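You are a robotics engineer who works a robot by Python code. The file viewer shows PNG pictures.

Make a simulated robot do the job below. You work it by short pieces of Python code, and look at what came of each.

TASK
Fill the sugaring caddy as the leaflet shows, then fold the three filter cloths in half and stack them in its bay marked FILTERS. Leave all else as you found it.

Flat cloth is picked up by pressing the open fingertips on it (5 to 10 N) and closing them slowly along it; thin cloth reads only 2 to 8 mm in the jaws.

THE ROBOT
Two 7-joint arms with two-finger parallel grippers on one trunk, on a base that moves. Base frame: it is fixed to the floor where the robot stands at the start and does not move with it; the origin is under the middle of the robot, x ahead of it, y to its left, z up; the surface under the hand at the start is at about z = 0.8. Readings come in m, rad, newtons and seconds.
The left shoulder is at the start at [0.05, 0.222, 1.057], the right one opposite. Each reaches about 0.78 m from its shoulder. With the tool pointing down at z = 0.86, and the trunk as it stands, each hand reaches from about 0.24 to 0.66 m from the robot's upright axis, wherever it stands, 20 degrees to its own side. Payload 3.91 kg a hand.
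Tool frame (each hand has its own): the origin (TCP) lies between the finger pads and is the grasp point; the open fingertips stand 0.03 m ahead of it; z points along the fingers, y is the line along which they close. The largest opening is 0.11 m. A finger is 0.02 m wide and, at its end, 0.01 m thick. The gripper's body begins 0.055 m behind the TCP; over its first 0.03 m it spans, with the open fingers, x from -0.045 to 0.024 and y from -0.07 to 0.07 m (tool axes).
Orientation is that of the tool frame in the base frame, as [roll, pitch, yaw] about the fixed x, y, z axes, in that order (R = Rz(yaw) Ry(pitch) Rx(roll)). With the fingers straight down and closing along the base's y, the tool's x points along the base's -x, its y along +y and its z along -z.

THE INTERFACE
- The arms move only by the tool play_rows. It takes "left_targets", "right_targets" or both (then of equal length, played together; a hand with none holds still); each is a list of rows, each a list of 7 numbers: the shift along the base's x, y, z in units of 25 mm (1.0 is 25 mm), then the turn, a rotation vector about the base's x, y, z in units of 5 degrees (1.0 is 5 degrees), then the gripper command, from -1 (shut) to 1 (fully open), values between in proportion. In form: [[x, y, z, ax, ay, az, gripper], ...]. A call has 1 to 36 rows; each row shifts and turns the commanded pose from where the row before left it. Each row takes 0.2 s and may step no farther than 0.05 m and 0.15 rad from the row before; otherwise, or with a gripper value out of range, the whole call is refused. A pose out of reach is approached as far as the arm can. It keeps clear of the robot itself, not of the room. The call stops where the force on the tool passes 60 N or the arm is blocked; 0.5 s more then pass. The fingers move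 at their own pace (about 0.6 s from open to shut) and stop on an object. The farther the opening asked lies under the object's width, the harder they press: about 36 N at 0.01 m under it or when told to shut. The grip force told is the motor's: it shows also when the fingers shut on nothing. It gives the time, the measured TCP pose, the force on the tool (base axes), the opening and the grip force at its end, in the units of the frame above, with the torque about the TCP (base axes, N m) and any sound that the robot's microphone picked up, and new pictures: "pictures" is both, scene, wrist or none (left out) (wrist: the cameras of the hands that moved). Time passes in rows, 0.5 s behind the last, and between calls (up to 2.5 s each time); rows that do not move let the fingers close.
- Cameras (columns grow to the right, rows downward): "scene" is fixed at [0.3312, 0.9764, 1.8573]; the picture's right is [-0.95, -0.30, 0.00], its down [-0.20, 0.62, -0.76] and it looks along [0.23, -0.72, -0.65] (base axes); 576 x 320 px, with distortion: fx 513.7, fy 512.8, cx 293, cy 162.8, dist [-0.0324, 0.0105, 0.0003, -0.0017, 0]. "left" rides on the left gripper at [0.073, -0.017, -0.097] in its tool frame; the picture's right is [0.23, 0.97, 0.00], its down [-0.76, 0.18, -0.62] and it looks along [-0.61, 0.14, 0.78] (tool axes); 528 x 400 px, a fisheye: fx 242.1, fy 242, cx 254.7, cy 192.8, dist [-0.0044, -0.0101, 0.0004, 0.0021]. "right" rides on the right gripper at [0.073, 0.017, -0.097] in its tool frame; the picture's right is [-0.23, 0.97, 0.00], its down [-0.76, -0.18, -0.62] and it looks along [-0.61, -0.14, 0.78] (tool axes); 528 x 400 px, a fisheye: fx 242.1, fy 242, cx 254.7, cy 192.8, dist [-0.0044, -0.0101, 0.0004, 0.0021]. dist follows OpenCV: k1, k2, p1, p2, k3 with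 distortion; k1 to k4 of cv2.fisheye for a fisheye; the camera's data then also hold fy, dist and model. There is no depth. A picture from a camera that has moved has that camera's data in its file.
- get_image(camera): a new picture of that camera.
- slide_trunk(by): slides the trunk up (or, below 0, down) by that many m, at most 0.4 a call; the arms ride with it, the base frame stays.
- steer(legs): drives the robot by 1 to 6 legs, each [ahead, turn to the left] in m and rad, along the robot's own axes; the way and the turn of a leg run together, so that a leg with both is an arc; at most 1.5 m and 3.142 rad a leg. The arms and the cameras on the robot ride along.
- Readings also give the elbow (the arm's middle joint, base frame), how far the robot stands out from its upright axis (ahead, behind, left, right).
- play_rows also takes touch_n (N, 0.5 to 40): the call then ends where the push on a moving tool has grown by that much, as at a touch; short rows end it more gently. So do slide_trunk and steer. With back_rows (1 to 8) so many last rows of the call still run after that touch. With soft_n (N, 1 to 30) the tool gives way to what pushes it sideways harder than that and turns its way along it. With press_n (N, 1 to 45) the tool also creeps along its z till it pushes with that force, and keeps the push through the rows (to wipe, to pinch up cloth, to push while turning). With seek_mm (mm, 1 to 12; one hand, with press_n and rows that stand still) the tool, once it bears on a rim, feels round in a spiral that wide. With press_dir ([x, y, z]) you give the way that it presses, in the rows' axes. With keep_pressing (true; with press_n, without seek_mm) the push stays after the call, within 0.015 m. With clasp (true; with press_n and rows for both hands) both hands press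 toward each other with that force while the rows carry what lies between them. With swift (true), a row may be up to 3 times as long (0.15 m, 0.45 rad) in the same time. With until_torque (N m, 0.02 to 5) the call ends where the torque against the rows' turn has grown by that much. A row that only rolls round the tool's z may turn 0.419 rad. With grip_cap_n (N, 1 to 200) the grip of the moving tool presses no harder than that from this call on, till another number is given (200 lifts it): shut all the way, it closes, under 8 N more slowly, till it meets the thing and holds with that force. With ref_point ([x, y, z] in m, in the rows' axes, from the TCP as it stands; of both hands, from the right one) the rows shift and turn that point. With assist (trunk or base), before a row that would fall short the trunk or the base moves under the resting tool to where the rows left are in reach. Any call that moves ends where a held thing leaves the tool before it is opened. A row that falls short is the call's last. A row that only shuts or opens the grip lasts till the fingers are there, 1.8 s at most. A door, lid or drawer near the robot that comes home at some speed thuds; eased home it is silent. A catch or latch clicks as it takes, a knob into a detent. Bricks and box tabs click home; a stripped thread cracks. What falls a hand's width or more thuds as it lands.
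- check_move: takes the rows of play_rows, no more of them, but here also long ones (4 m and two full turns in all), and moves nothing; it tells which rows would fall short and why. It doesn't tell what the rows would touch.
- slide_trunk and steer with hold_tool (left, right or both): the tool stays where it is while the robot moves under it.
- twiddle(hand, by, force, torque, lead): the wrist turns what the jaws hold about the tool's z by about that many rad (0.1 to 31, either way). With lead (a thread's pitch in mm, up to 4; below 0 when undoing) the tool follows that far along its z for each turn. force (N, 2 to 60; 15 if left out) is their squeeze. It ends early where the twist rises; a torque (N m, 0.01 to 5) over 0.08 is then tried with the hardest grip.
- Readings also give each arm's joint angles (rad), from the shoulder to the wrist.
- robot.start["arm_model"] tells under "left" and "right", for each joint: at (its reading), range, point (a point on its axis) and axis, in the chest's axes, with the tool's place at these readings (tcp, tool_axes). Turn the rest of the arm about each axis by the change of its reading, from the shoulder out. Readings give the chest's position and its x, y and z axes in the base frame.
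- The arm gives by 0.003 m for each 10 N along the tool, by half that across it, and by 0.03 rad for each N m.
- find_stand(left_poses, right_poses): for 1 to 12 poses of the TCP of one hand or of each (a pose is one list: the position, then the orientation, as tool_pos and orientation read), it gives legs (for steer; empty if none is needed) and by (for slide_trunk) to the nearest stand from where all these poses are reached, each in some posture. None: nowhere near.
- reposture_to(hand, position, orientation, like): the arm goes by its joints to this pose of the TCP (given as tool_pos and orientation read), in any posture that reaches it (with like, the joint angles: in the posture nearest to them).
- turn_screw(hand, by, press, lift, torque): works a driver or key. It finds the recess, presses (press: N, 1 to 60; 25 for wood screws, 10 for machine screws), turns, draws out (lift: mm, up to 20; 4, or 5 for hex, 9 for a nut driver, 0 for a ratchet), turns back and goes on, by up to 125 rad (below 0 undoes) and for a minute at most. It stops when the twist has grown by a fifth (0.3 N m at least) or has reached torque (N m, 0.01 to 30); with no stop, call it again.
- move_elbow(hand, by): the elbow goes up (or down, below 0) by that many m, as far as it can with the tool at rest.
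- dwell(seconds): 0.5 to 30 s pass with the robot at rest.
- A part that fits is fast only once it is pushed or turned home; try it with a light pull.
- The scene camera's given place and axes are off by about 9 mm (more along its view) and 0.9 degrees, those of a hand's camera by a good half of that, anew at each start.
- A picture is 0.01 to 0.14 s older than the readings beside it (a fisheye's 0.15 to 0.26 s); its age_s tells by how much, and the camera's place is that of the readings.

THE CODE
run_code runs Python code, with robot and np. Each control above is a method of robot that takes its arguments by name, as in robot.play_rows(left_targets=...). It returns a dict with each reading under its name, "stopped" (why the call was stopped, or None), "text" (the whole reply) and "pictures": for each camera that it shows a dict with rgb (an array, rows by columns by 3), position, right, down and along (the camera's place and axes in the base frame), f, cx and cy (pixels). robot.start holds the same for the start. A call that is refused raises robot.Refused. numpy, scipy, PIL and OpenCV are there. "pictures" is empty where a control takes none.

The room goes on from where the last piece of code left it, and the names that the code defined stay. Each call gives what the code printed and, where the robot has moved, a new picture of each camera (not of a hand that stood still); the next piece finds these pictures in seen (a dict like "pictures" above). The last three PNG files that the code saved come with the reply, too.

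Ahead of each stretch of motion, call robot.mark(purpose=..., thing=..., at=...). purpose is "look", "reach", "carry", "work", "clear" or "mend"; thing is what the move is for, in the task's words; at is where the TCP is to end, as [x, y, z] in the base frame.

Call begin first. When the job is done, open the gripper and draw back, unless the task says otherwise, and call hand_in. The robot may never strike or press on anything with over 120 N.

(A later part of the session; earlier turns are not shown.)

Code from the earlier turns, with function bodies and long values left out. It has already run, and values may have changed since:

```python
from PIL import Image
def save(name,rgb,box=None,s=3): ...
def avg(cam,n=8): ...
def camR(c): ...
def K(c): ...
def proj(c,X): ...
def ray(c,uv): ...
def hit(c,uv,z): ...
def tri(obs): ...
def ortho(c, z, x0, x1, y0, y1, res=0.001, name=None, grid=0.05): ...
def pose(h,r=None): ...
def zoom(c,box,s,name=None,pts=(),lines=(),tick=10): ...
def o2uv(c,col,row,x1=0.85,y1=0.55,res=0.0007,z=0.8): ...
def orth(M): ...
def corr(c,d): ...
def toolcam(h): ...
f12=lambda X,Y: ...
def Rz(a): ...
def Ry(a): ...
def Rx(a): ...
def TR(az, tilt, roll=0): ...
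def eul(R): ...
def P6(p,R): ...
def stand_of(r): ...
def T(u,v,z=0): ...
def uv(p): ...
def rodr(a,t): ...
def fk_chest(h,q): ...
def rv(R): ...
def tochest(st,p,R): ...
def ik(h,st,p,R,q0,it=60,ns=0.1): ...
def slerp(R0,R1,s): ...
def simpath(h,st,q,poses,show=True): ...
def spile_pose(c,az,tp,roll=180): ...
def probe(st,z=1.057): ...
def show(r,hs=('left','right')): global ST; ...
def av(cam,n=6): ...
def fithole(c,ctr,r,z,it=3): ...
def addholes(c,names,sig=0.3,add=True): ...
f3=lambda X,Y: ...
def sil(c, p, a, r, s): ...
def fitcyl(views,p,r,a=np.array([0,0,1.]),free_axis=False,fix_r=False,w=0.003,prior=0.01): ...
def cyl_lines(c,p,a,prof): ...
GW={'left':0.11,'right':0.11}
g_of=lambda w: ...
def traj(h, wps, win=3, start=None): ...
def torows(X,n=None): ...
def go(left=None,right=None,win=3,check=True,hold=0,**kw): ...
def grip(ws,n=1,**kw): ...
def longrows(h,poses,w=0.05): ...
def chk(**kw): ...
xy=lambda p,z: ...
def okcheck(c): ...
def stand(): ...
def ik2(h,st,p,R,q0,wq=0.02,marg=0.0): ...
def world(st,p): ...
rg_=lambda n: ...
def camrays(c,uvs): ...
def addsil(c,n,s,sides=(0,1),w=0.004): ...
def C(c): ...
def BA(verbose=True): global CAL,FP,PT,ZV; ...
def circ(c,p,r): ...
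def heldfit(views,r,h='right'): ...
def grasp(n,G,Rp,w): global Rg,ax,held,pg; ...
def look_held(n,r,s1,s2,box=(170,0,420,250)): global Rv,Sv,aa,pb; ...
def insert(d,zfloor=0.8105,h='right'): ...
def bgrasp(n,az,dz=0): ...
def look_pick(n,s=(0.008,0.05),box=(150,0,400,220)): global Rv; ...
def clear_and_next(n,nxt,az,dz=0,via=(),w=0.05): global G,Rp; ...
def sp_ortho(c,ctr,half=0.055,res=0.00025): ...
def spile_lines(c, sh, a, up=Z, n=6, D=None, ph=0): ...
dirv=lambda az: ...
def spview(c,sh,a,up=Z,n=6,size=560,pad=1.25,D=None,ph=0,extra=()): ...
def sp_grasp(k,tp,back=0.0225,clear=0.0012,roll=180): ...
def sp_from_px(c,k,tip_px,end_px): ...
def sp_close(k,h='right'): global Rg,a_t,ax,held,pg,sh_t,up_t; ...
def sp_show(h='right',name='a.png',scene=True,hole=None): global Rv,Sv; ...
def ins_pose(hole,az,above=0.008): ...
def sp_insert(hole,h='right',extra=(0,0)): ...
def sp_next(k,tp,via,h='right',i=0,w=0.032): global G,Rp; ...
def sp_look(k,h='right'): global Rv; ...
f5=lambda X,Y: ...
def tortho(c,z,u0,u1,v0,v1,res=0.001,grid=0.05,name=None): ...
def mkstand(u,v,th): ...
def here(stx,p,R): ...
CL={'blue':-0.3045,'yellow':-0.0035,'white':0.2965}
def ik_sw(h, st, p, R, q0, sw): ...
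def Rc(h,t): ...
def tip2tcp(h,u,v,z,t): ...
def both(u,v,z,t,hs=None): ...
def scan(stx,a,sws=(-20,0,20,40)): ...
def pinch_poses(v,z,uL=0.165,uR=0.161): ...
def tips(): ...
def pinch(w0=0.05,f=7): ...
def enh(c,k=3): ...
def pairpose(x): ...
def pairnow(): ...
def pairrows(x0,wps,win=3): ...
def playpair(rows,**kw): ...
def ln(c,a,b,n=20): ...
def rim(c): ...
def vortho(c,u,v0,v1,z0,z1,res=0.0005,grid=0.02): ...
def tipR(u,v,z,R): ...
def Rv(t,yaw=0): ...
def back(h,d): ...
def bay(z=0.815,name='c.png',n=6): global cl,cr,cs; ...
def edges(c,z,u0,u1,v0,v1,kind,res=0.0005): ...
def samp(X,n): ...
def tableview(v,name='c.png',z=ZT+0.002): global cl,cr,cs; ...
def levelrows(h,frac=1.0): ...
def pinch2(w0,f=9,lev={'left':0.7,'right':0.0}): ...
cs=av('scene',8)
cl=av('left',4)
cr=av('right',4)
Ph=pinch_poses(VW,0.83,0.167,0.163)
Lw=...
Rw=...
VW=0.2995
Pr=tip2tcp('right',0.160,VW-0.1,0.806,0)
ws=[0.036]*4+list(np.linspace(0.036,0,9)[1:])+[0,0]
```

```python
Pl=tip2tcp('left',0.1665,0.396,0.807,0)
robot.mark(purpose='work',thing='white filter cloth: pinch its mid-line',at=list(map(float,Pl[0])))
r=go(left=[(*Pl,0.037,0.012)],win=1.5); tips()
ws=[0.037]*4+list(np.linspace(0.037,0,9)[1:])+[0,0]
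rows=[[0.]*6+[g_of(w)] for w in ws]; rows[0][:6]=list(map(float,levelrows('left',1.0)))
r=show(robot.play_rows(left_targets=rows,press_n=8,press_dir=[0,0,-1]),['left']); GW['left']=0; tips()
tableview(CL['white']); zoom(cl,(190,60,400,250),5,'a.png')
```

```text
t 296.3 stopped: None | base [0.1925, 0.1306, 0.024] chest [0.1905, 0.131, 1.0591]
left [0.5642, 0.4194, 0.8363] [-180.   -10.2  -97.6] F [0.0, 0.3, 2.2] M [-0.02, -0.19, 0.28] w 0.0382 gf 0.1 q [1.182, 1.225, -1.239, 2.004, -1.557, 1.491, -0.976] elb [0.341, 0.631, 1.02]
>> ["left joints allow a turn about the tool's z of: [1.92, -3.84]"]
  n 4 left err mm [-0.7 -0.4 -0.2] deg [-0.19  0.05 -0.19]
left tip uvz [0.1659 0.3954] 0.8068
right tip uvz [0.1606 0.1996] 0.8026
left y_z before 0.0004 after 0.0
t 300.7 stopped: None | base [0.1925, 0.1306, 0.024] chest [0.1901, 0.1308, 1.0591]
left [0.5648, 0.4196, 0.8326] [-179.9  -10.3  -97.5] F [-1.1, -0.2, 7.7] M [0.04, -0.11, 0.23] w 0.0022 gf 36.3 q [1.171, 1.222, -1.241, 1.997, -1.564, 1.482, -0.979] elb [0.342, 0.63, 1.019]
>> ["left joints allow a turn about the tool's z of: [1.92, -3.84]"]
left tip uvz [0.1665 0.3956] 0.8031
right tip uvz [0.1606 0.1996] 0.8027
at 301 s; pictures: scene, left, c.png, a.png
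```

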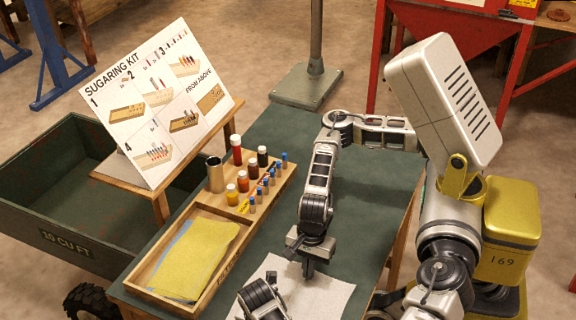

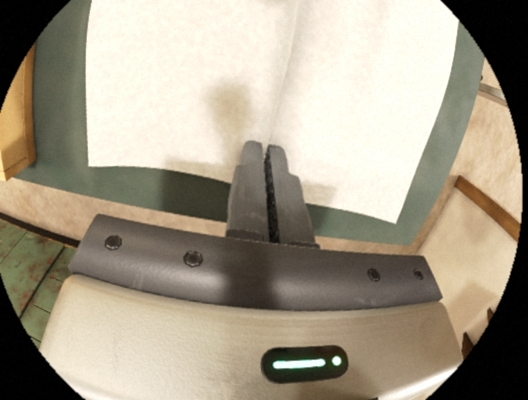

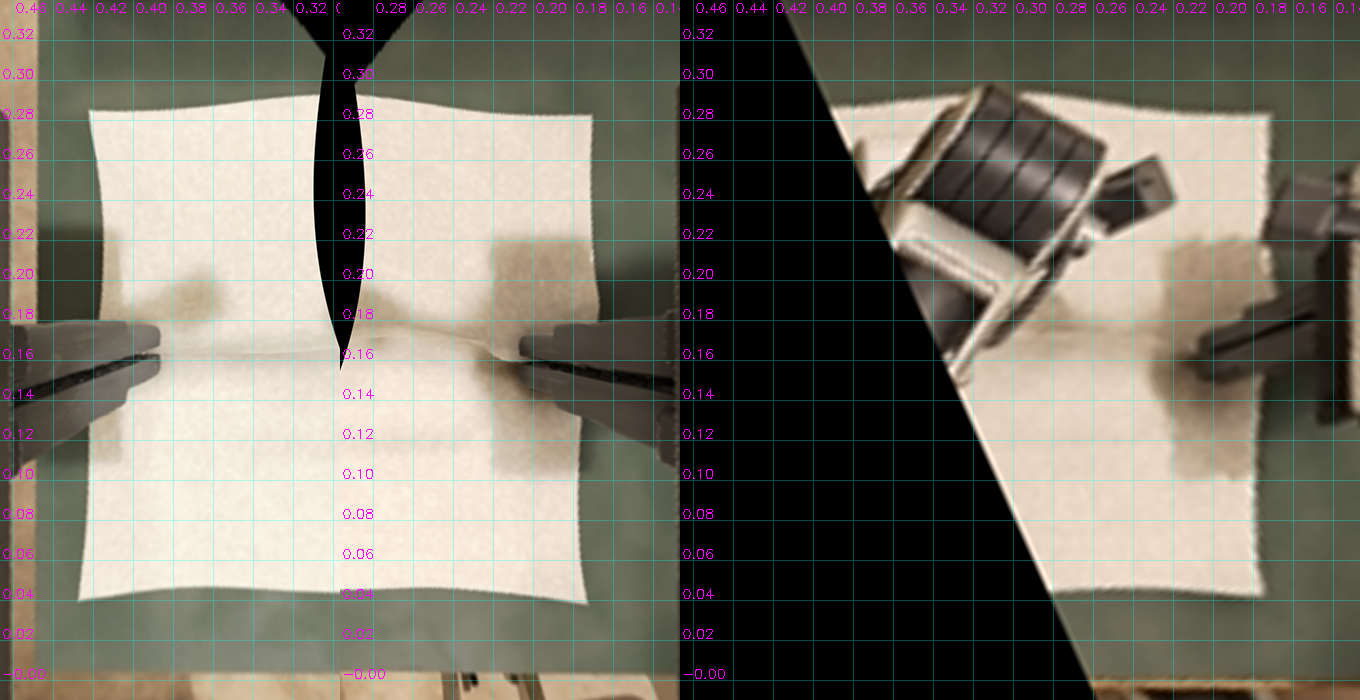

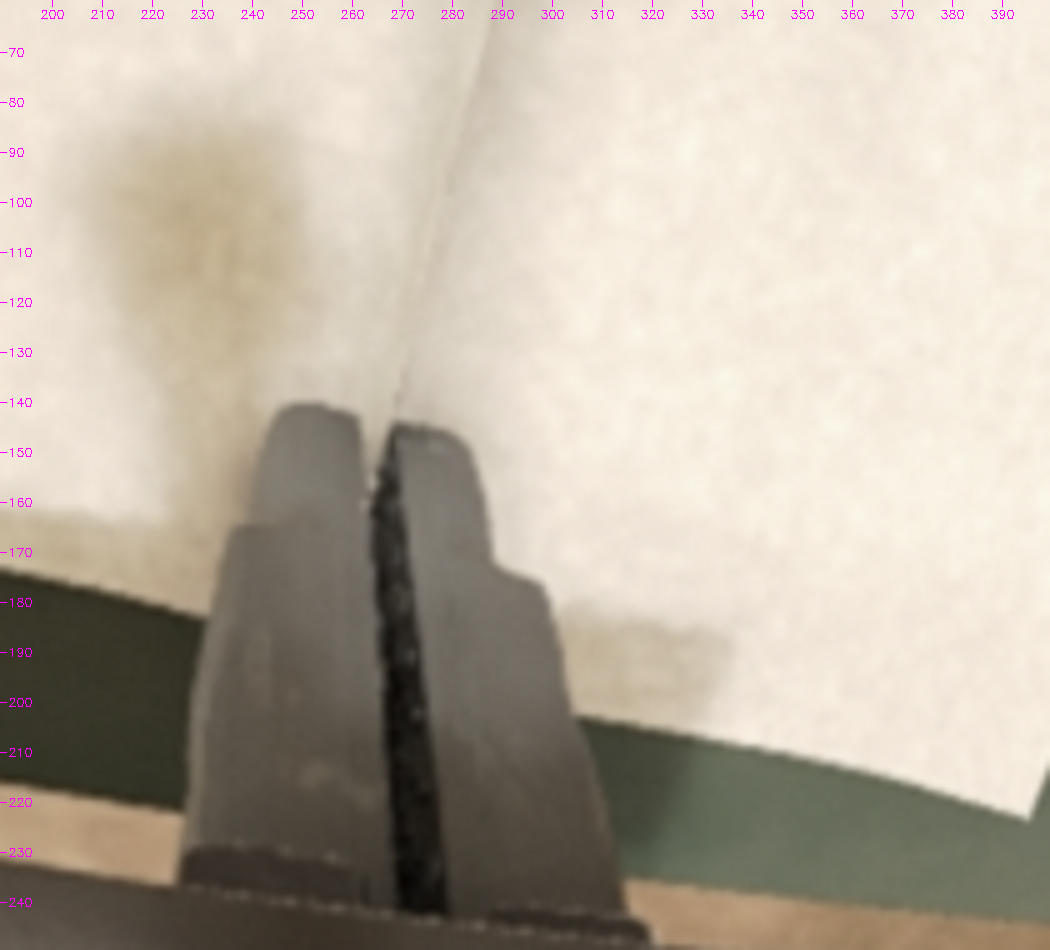

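```python
HS=0.098; VZ=0.271
c,z,yaw,d=pairnow(); print(c,z,yaw,d)
rows,Y=pairrows([c[0],c[1],z,0,yaw],[(c[0],c[1],0.84,0,yaw,0.012),(c[0]+0.004,c[1],0.935,0,yaw,0.024),(0.235,0.287,0.99,9,0,0.03),(0.31,VZ+0.004,0.997,20,0,0.035),(0.47,VZ,0.993,34,0,0.032),(0.530,VZ,0.973,37,0,0.018)],win=2.5)
print(len(Y))
robot.mark(purpose='carry',thing='white filter cloth, hanging folded, to the FILTERS bay',at=list(map(float,both(0.530,VZ,0.973,37)['left'][0])))
r=playpair(rows)
cs=av('scene',8); cl=av('left',4); cr=av('right',4)
Image.fromarray(np.vstack([vortho(c,0.536,0.09,0.47,0.80,1.0,0.0004) for c in (cs,cl,cr)])).save('a.png')
A=tortho(cl,0.825,0.32,0.58,0.26,0.46,0.0004,0.02); B=tortho(cr,0.825,0.32,0.58,0.06,0.26,0.0004,0.02)
Image.fromarray(np.hstack([A,B])).save('b.png')
```

```text
[0.1635322  0.29759665] 0.8028688247364035 -1.740088385131421 0.19609112386346972
left resid mm [-0.2  0.2  0.2] [-0.3 -0.   1.7]
right resid mm [-0.  -0.5 -0.3] [ 0.8 -0.2  2. ]
25
t 306.0 stopped: None | base [0.1925, 0.1306, 0.024] chest [0.1908, 0.1311, 1.0581]
left [0.904, 0.3486, 0.9926] [-143.    -7.6 -103.5] F [0.4, 2.0, 0.9] M [-0.12, 0.07, -0.19] w 0.0022 gf 36.1 q [1.59, 0.326, -1.126, 0.623, -1.815, 1.196, -1.541] elb [0.521, 0.44, 1.072]
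right [0.8775, 0.1463, 0.9928] [142.9  -3.6  85. ] F [-1.4, 0.8, 0.5] M [-0.28, 0.1, 0.15] w 0.0022 gf 36.3 q [1.731, -0.131, -1.56, 0.548, -1.915, 1.213, -0.702] elb [0.533, -0.024, 1.105]
>> ["left joints allow a turn about the tool's z of: [1.396, -4.538]", "right joints allow a turn about the tool's z of: [3.665, -2.269]"]
left tip uvz [0.5296 0.3695] 0.9688
right tip uvz [0.53   0.1728] 0.9689
at 307 s; pictures: scene, right, left, a.png, b.png
```

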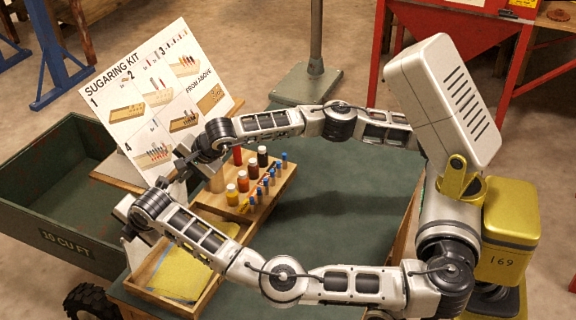

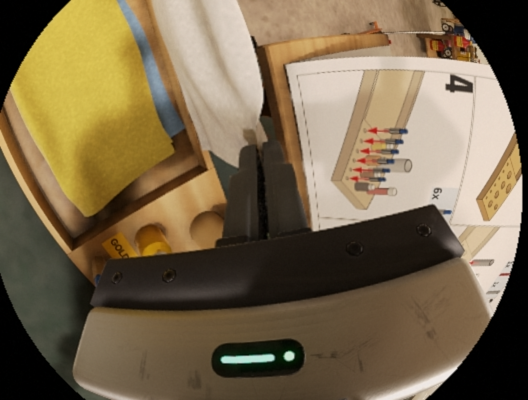

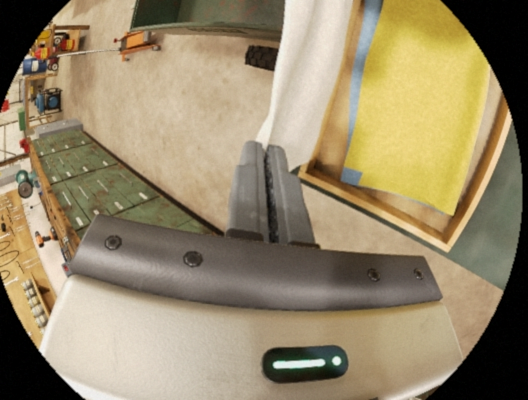

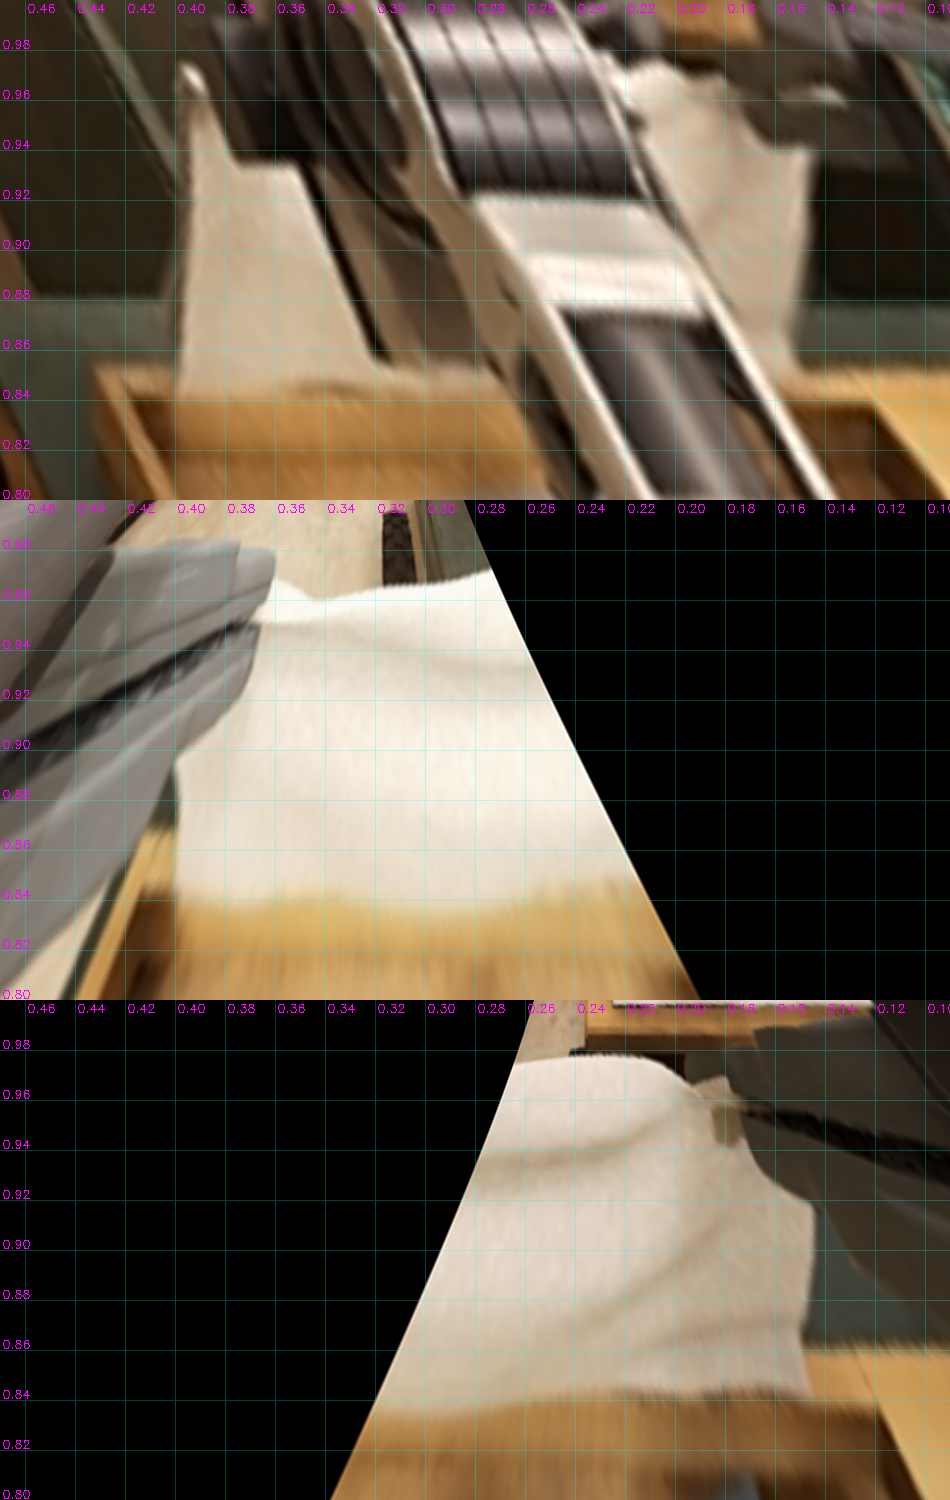

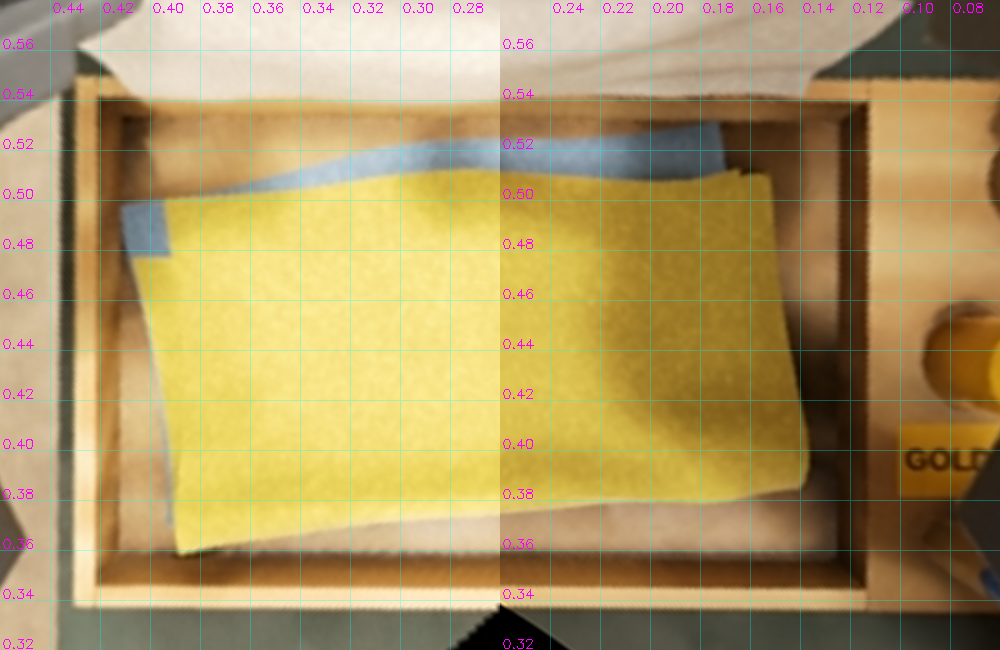

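```python
rows,Y=pairrows([0.530,VZ,0.969,37,0],[(0.515,VZ,0.964,37,1,0.012),(0.503,VZ,0.944,37,2.5,0.013),(0.428,VZ,0.864,32,2.5,0.016),(0.400,VZ,0.848,28,2.5,0.012)],win=2)
robot.mark(purpose='carry',thing='white filter cloth: lay it folded on the yellow one in the FILTERS bay',at=list(map(float,both(0.400,VZ,0.848,28)['left'][0])))
r=playpair(rows)
bay(0.825)
```

```text
left resid mm [-0.2  0.4  0. ] [ 0.4  0.3 -0. ]
right resid mm [-0.   0.1 -0.1] [-0.4  0.  -0.6]
t 310.4 stopped: None | base [0.1926, 0.1306, 0.024] chest [0.1908, 0.1311, 1.0581]
left [0.7743, 0.3646, 0.8739] [-151.1   -9.1  -99.7] F [0.6, 0.5, 1.2] M [0.05, 0.01, 0.04] w 0.0022 gf 35.8 q [1.278, 0.791, -1.196, 1.497, -1.885, 1.199, -1.059] elb [0.446, 0.558, 1.001]
right [0.7564, 0.1615, 0.8743] [151.7  -4.5  87.4] F [0.5, -0.1, -0.5] M [0.19, 0.09, 0.05] w 0.0022 gf 36.0 q [1.588, 0.152, -1.655, 1.333, -1.997, 1.286, -0.22] elb [0.544, -0.108, 1.062]
>> ["left joints allow a turn about the tool's z of: [1.92, -4.189]", "right joints allow a turn about the tool's z of: [3.665, -2.793]"]
left tip uvz [0.3957 0.3689] 0.848
right tip uvz [0.4039 0.1731] 0.848
at 310 s; pictures: scene, right, left, c.png
```

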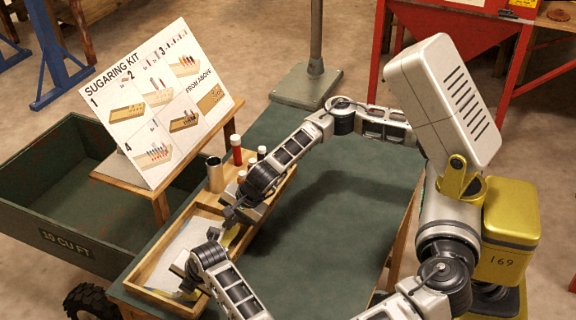

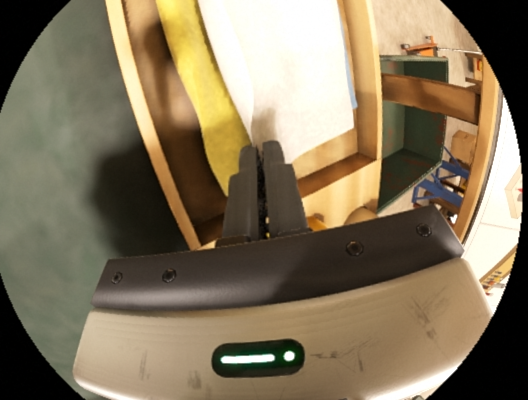

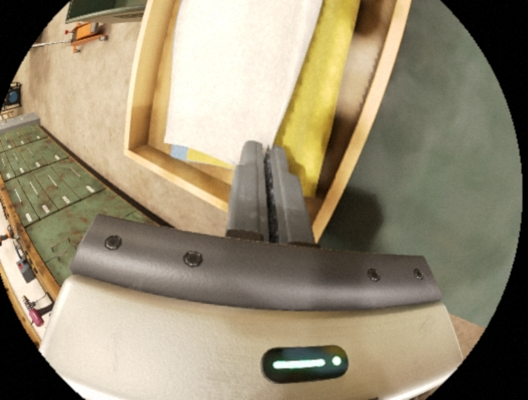

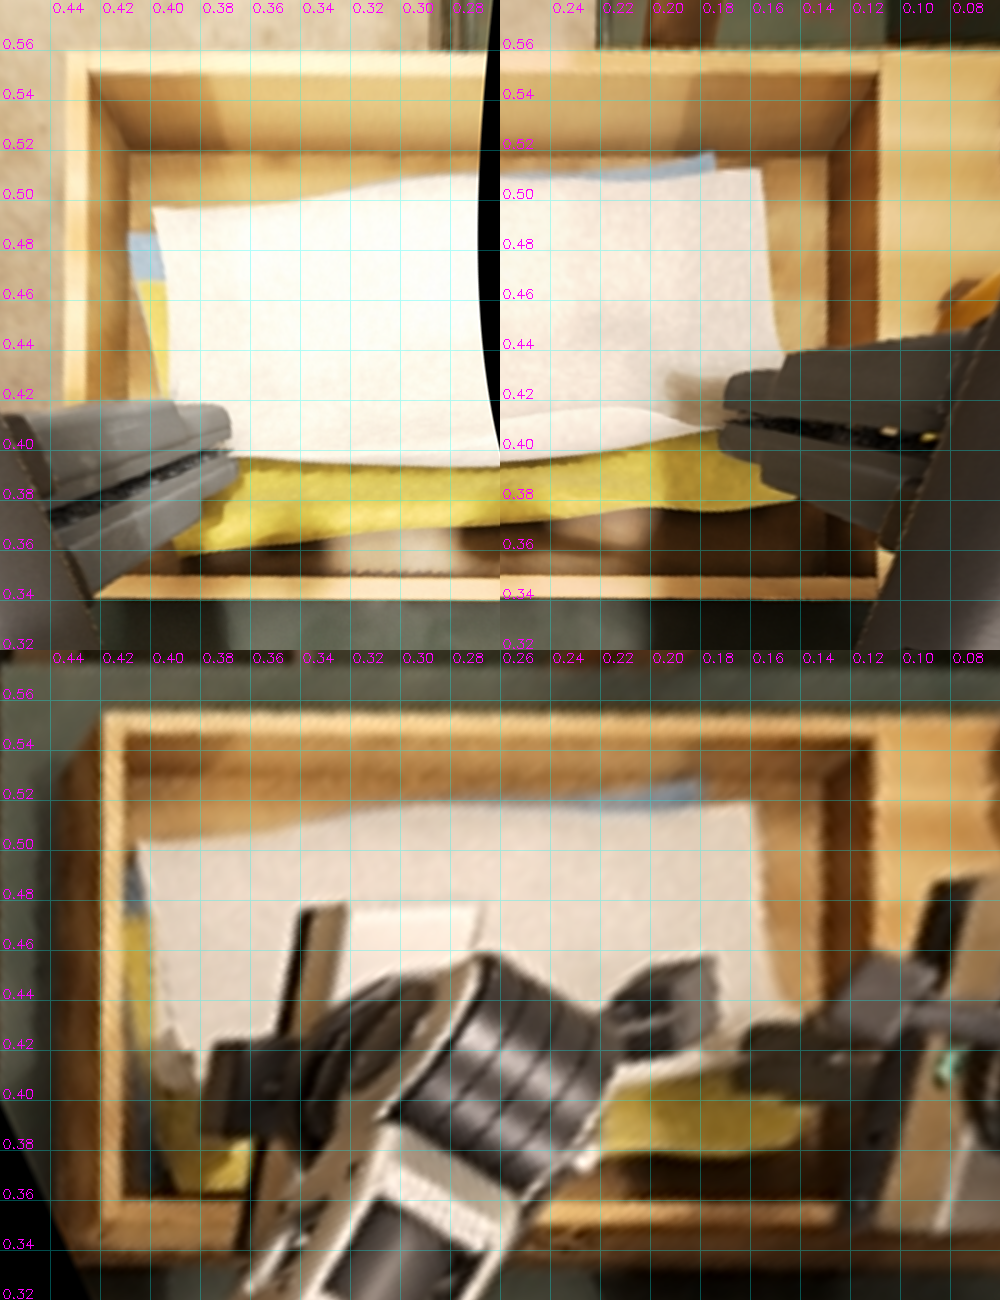

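```python
E=both(0.21,0.27,0.95,12,0.125)
robot.mark(purpose='clear',thing='stack of filter cloths',at=list(map(float,E['left'][0])))
grip({'left':0.02,'right':0.02},n=2)
r=go(left=[(*back('left',0.06),0.022,0.02),(*E['left'],0.07,0.035)],right=[(*back('right',0.06),0.022,0.02),(*E['right'],0.07,0.035)],win=2); tips()
cs=av('scene',16); cl=av('left',6); cr=av('right',6)
zoom(cs,(100,120,320,320),6,'a.png',tick=0)
Image.fromarray(np.vstack([tortho(c,0.825,0.32,0.58,0.06,0.46,0.0005,0.02) for c in (cs,cl,cr)])).save('b.png')
Image.fromarray(np.hstack([np.clip(cl['rgb'],0,255),np.clip(cr['rgb'],0,255)]).astype(np.uint8)).resize((1848,700),Image.BICUBIC).save('c.png')
```

```text
t 311.2 stopped: None | base [0.1926, 0.1306, 0.024] chest [0.1908, 0.1311, 1.0581]
left [0.7743, 0.3647, 0.8738] [-151.1   -9.1  -99.7] F [0.5, 0.5, 1.3] M [0.07, 0.02, 0.06] w 0.0202 gf 0.0 q [1.278, 0.791, -1.196, 1.497, -1.885, 1.199, -1.059] elb [0.446, 0.558, 1.001]
right [0.7565, 0.1614, 0.8742] [151.7  -4.4  87.4] F [0.4, 0.1, -0.5] M [0.17, 0.09, 0.06] w 0.0202 gf 0.1 q [1.588, 0.152, -1.655, 1.333, -1.997, 1.286, -0.22] elb [0.544, -0.108, 1.062]
>> ["left joints allow a turn about the tool's z of: [1.92, -4.189]", "right joints allow a turn about the tool's z of: [3.665, -2.793]"]
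t 313.9 stopped: None | base [0.1926, 0.1306, 0.024] chest [0.1908, 0.1311, 1.0581]
left [0.6019, 0.4138, 0.9794] [-168.1   -9.8  -99.5] F [0.9, -0.9, 0.5] M [0.07, -0.01, 0.18] w 0.0707 gf 0.1 q [1.435, 1.154, -1.04, 1.95, -1.45, 1.7, -0.937] elb [0.366, 0.623, 1.05]
right [0.5686, 0.1585, 0.9793] [168.1  -4.8  83.5] F [-0.1, 0.3, -0.1] M [0.11, 0.1, -0.04] w 0.0706 gf 0.0 q [1.763, 0.248, -1.407, 1.854, -1.552, 1.677, 0.185] elb [0.535, -0.137, 1.117]
>> ["left joints allow a turn about the tool's z of: [1.92, -3.84]", "right joints allow a turn about the tool's z of: [2.793, -3.142]"]
  n 10 left err mm [ 0.1 -0.2  0.5] deg [ 0.03  0.28 -0.02]
  n 10 right err mm [0.3 0.1 0.1] deg [-0.06  0.16 -0.1 ]
left tip uvz [0.21   0.3948] 0.9505
right tip uvz [0.2102 0.1451] 0.95
at 314 s; pictures: scene, right, left, a.png, b.png, c.png
```

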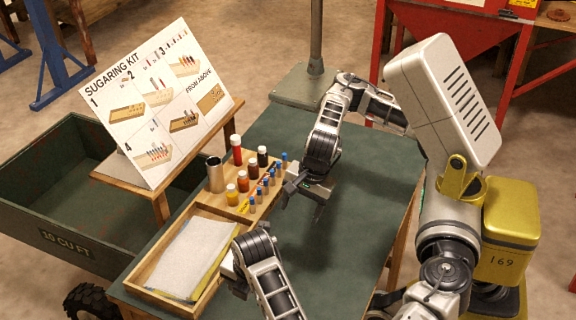

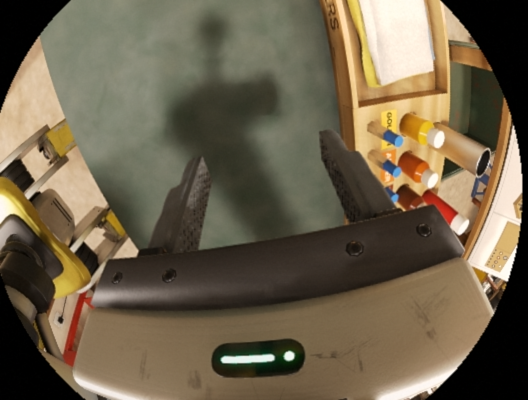

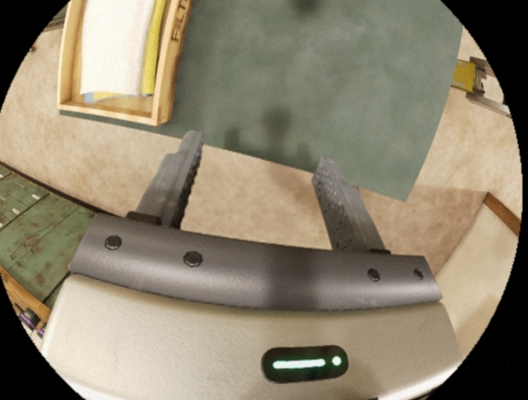

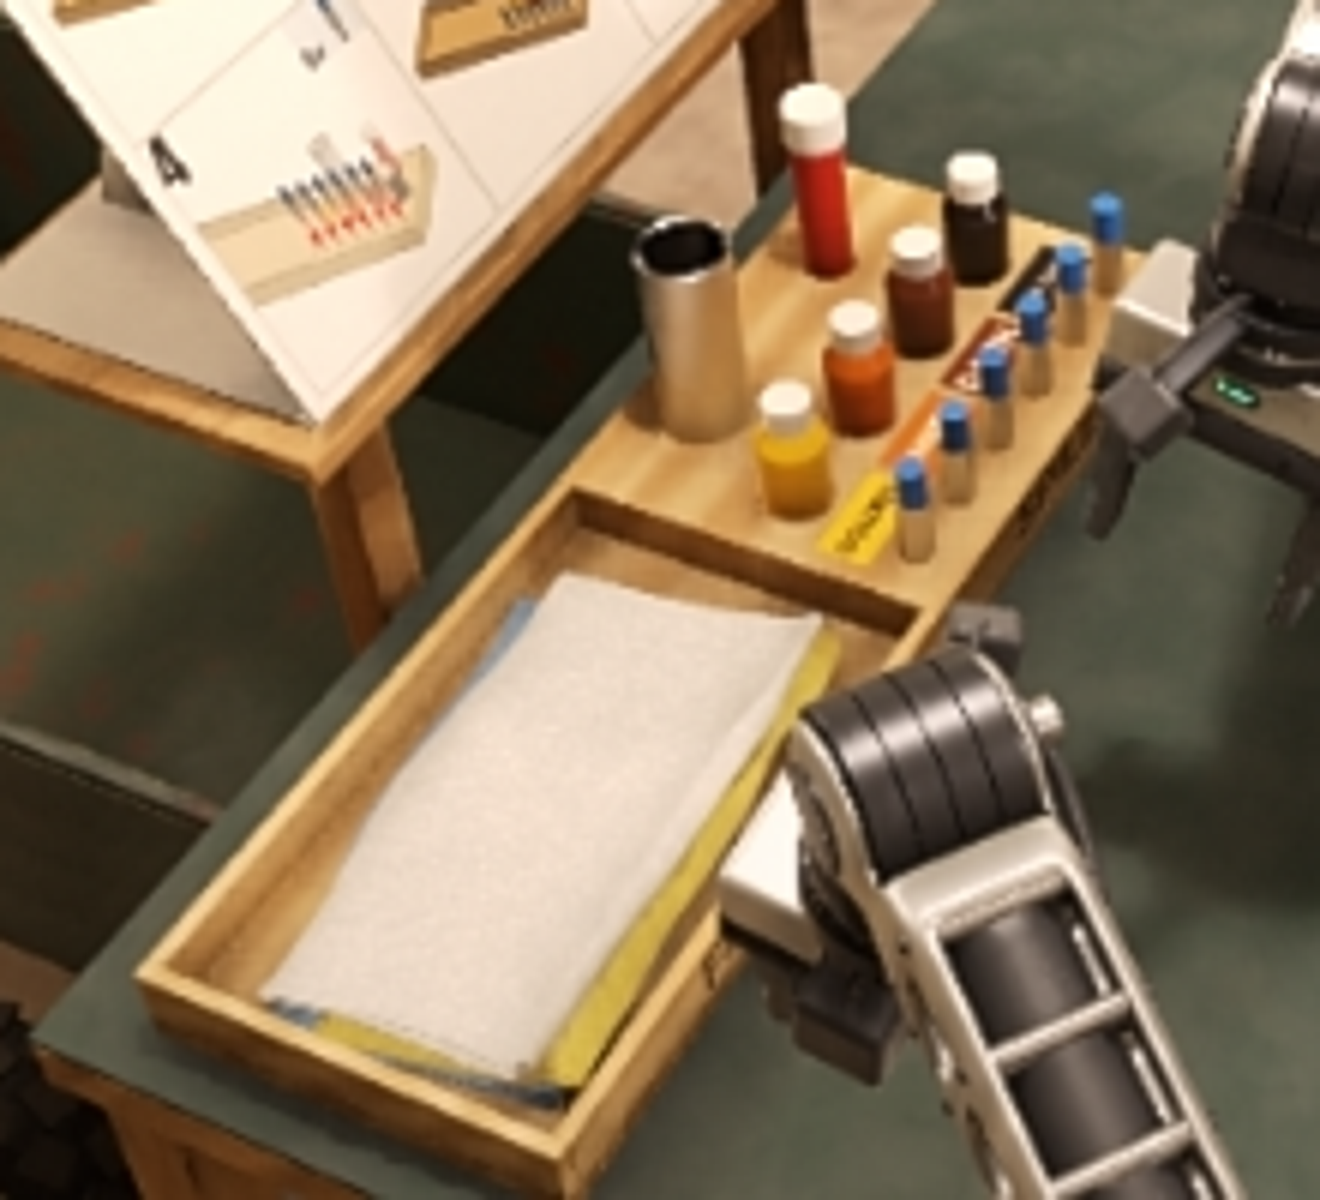

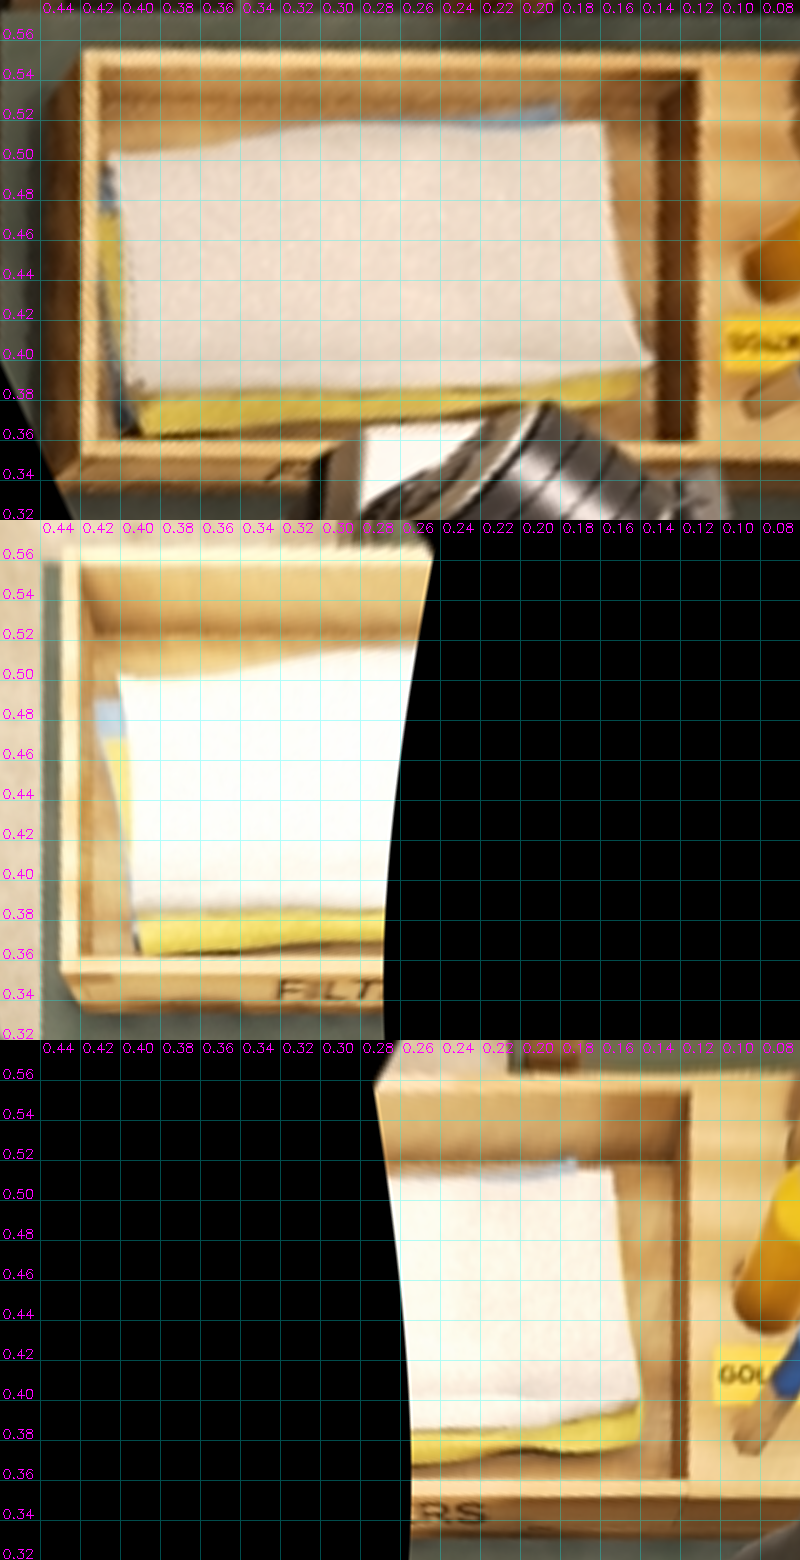

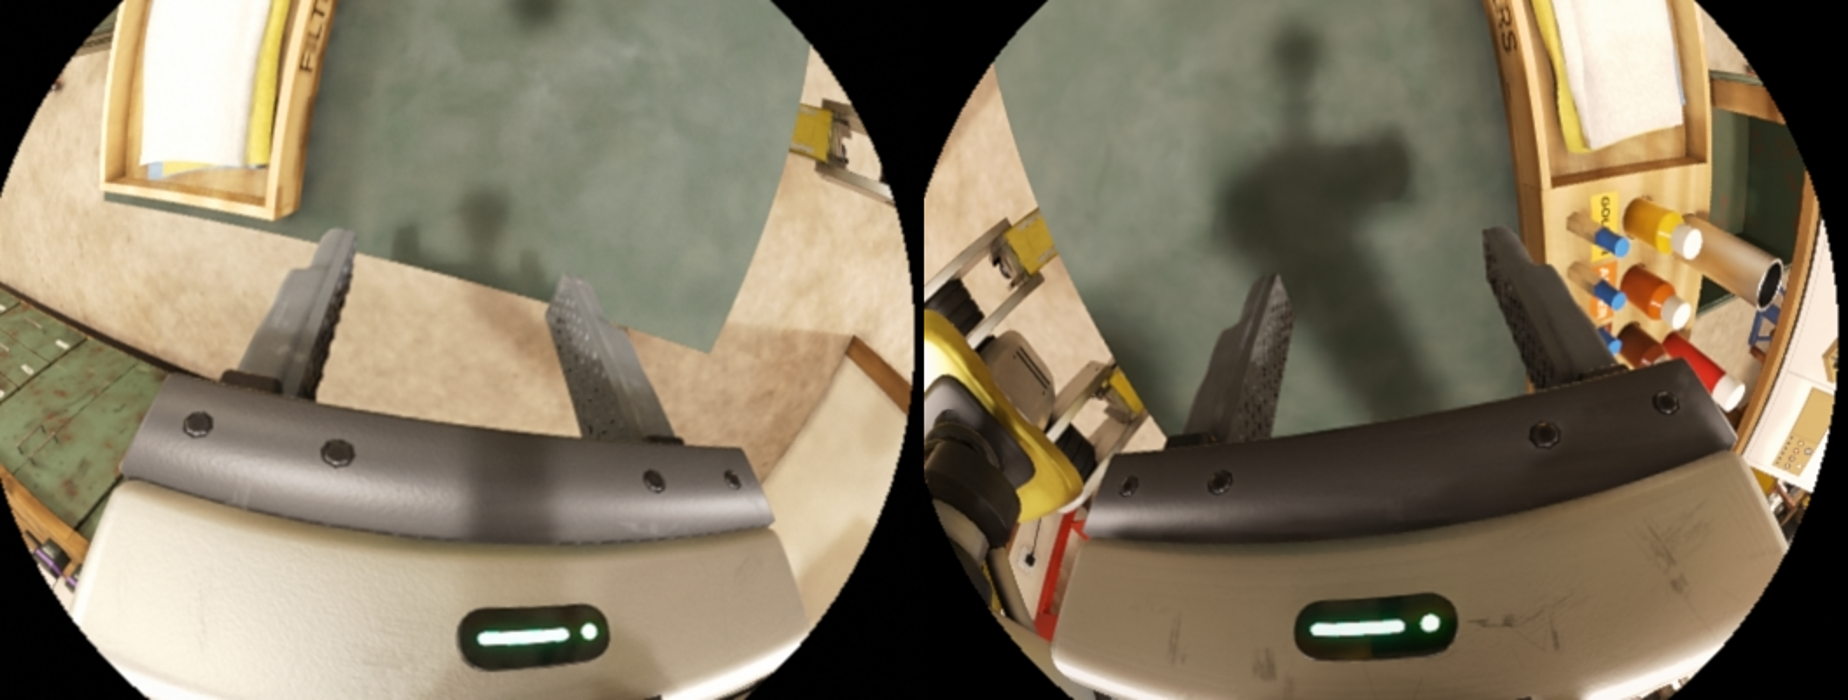

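```python
s0=robot.start['pictures']['scene']['rgb']; s1=np.clip(cs['rgb'],0,255).astype(np.uint8)
Image.fromarray(np.vstack([s0,s1])).resize((1152,1280),Image.BICUBIC).save('a.png')
def gam(c,box,s,g=2.5):
    im=np.clip(c['rgb'],0,255)/255; im=(im**g*255).astype(np.uint8); im=Image.fromarray(im).crop(box); return np.array(im.resize((im.width*s,im.height*s),Image.BICUBIC))
Image.fromarray(np.hstack([gam(cl,(60,0,190,120),7),gam(cr,(330,0,460,120),7)])).save('b.png')
```

```text
at 314 s; pictures: a.png, b.png
```

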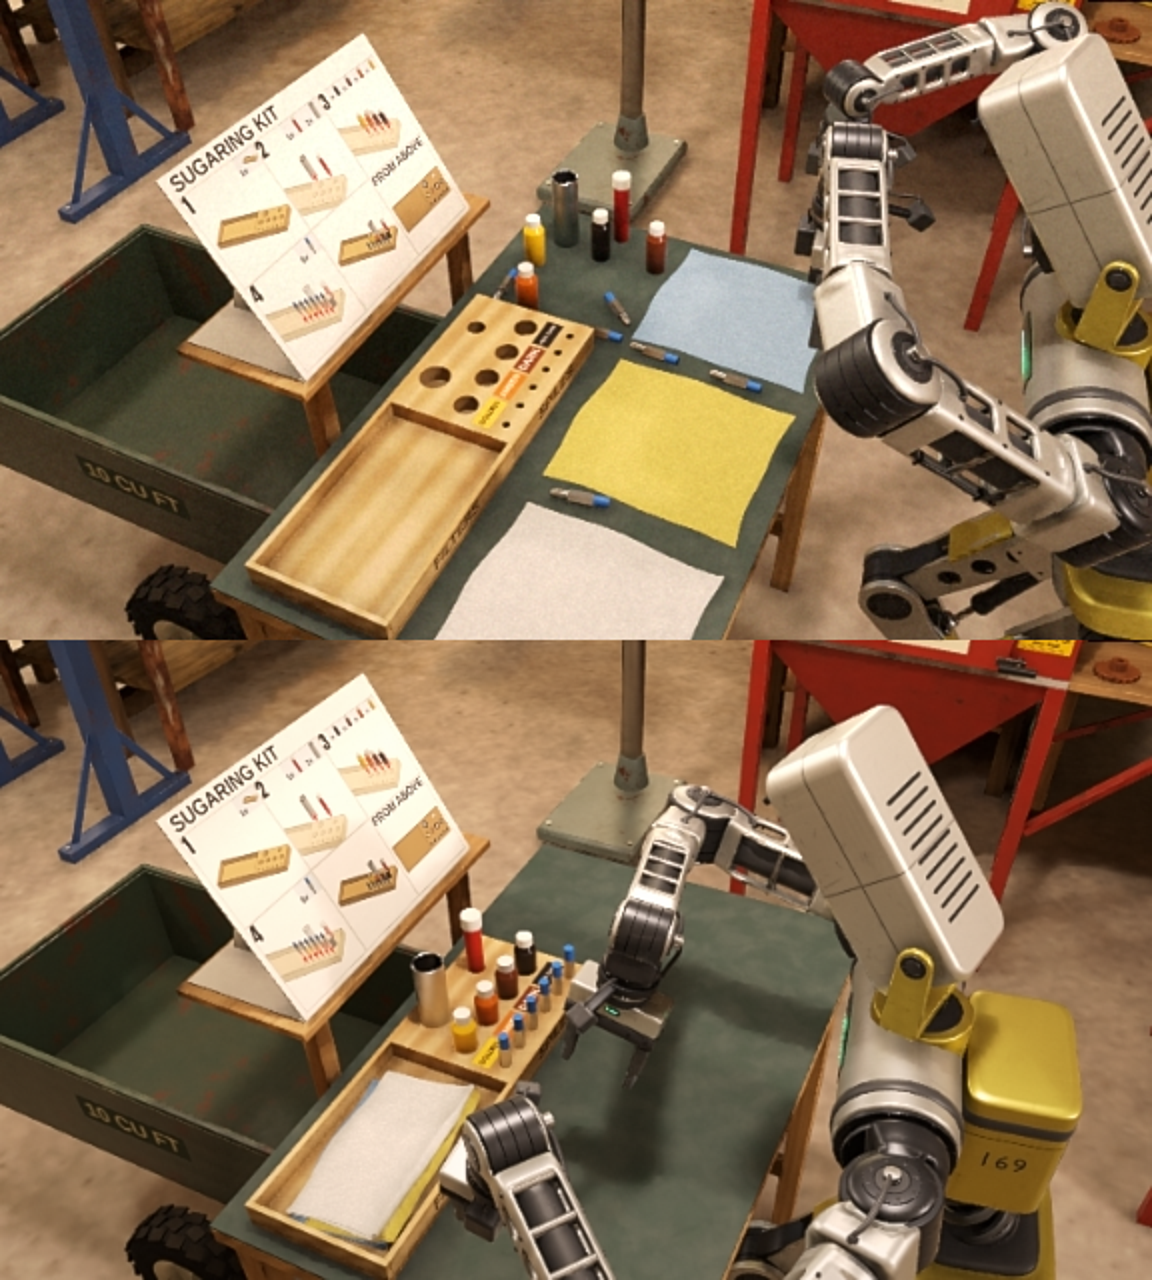

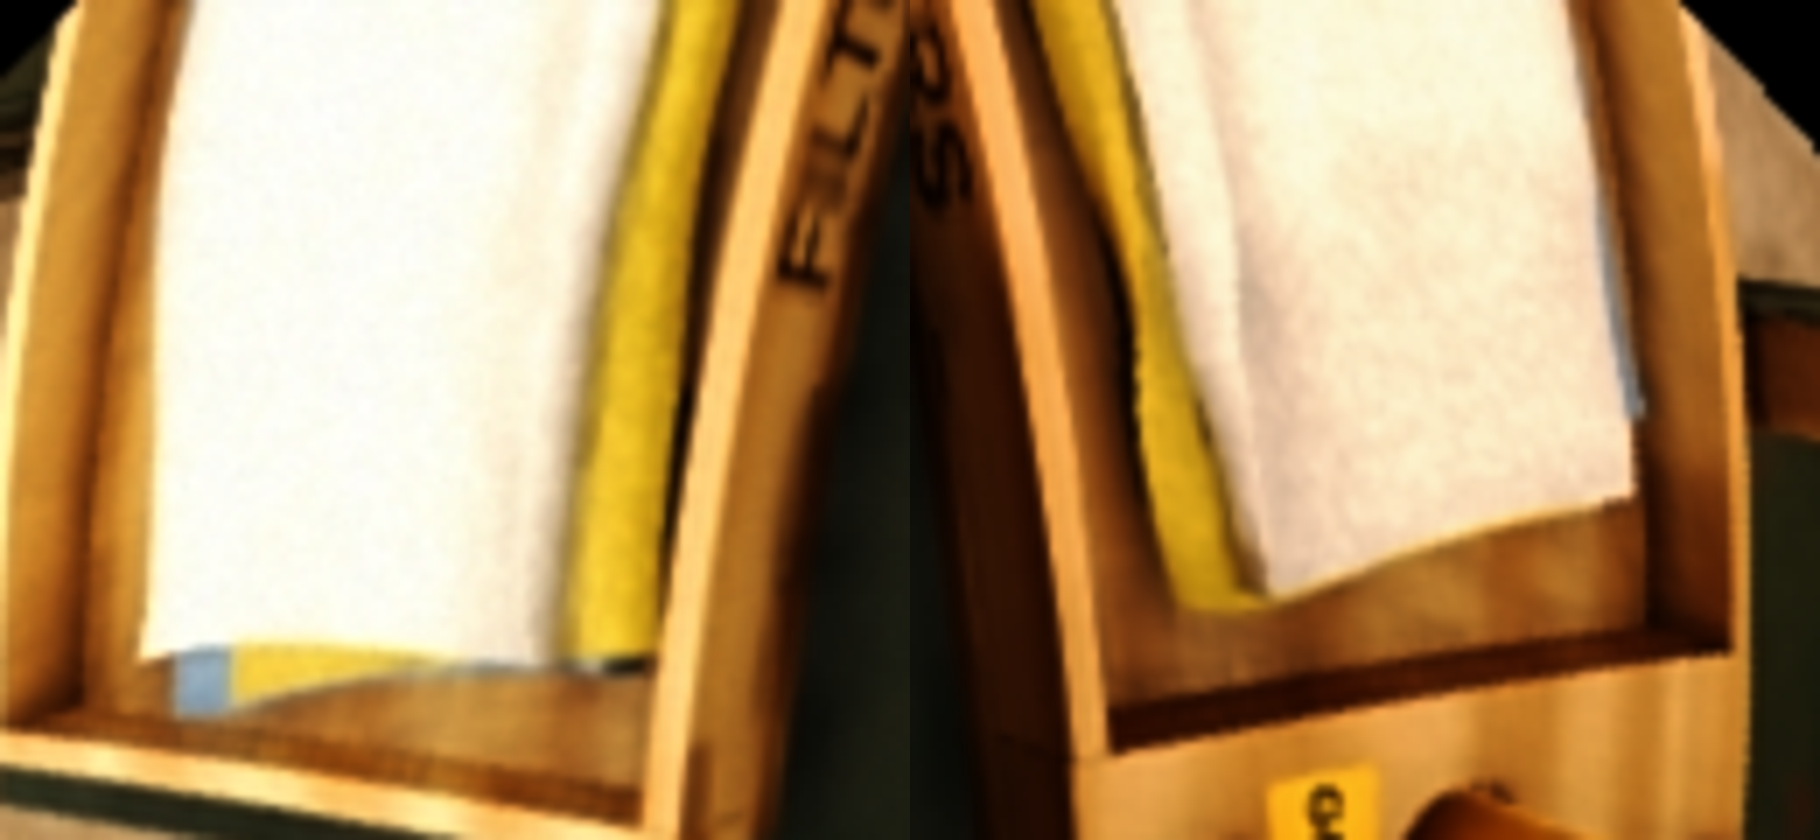

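Request:
hand_in()

```text
Handed in.
```

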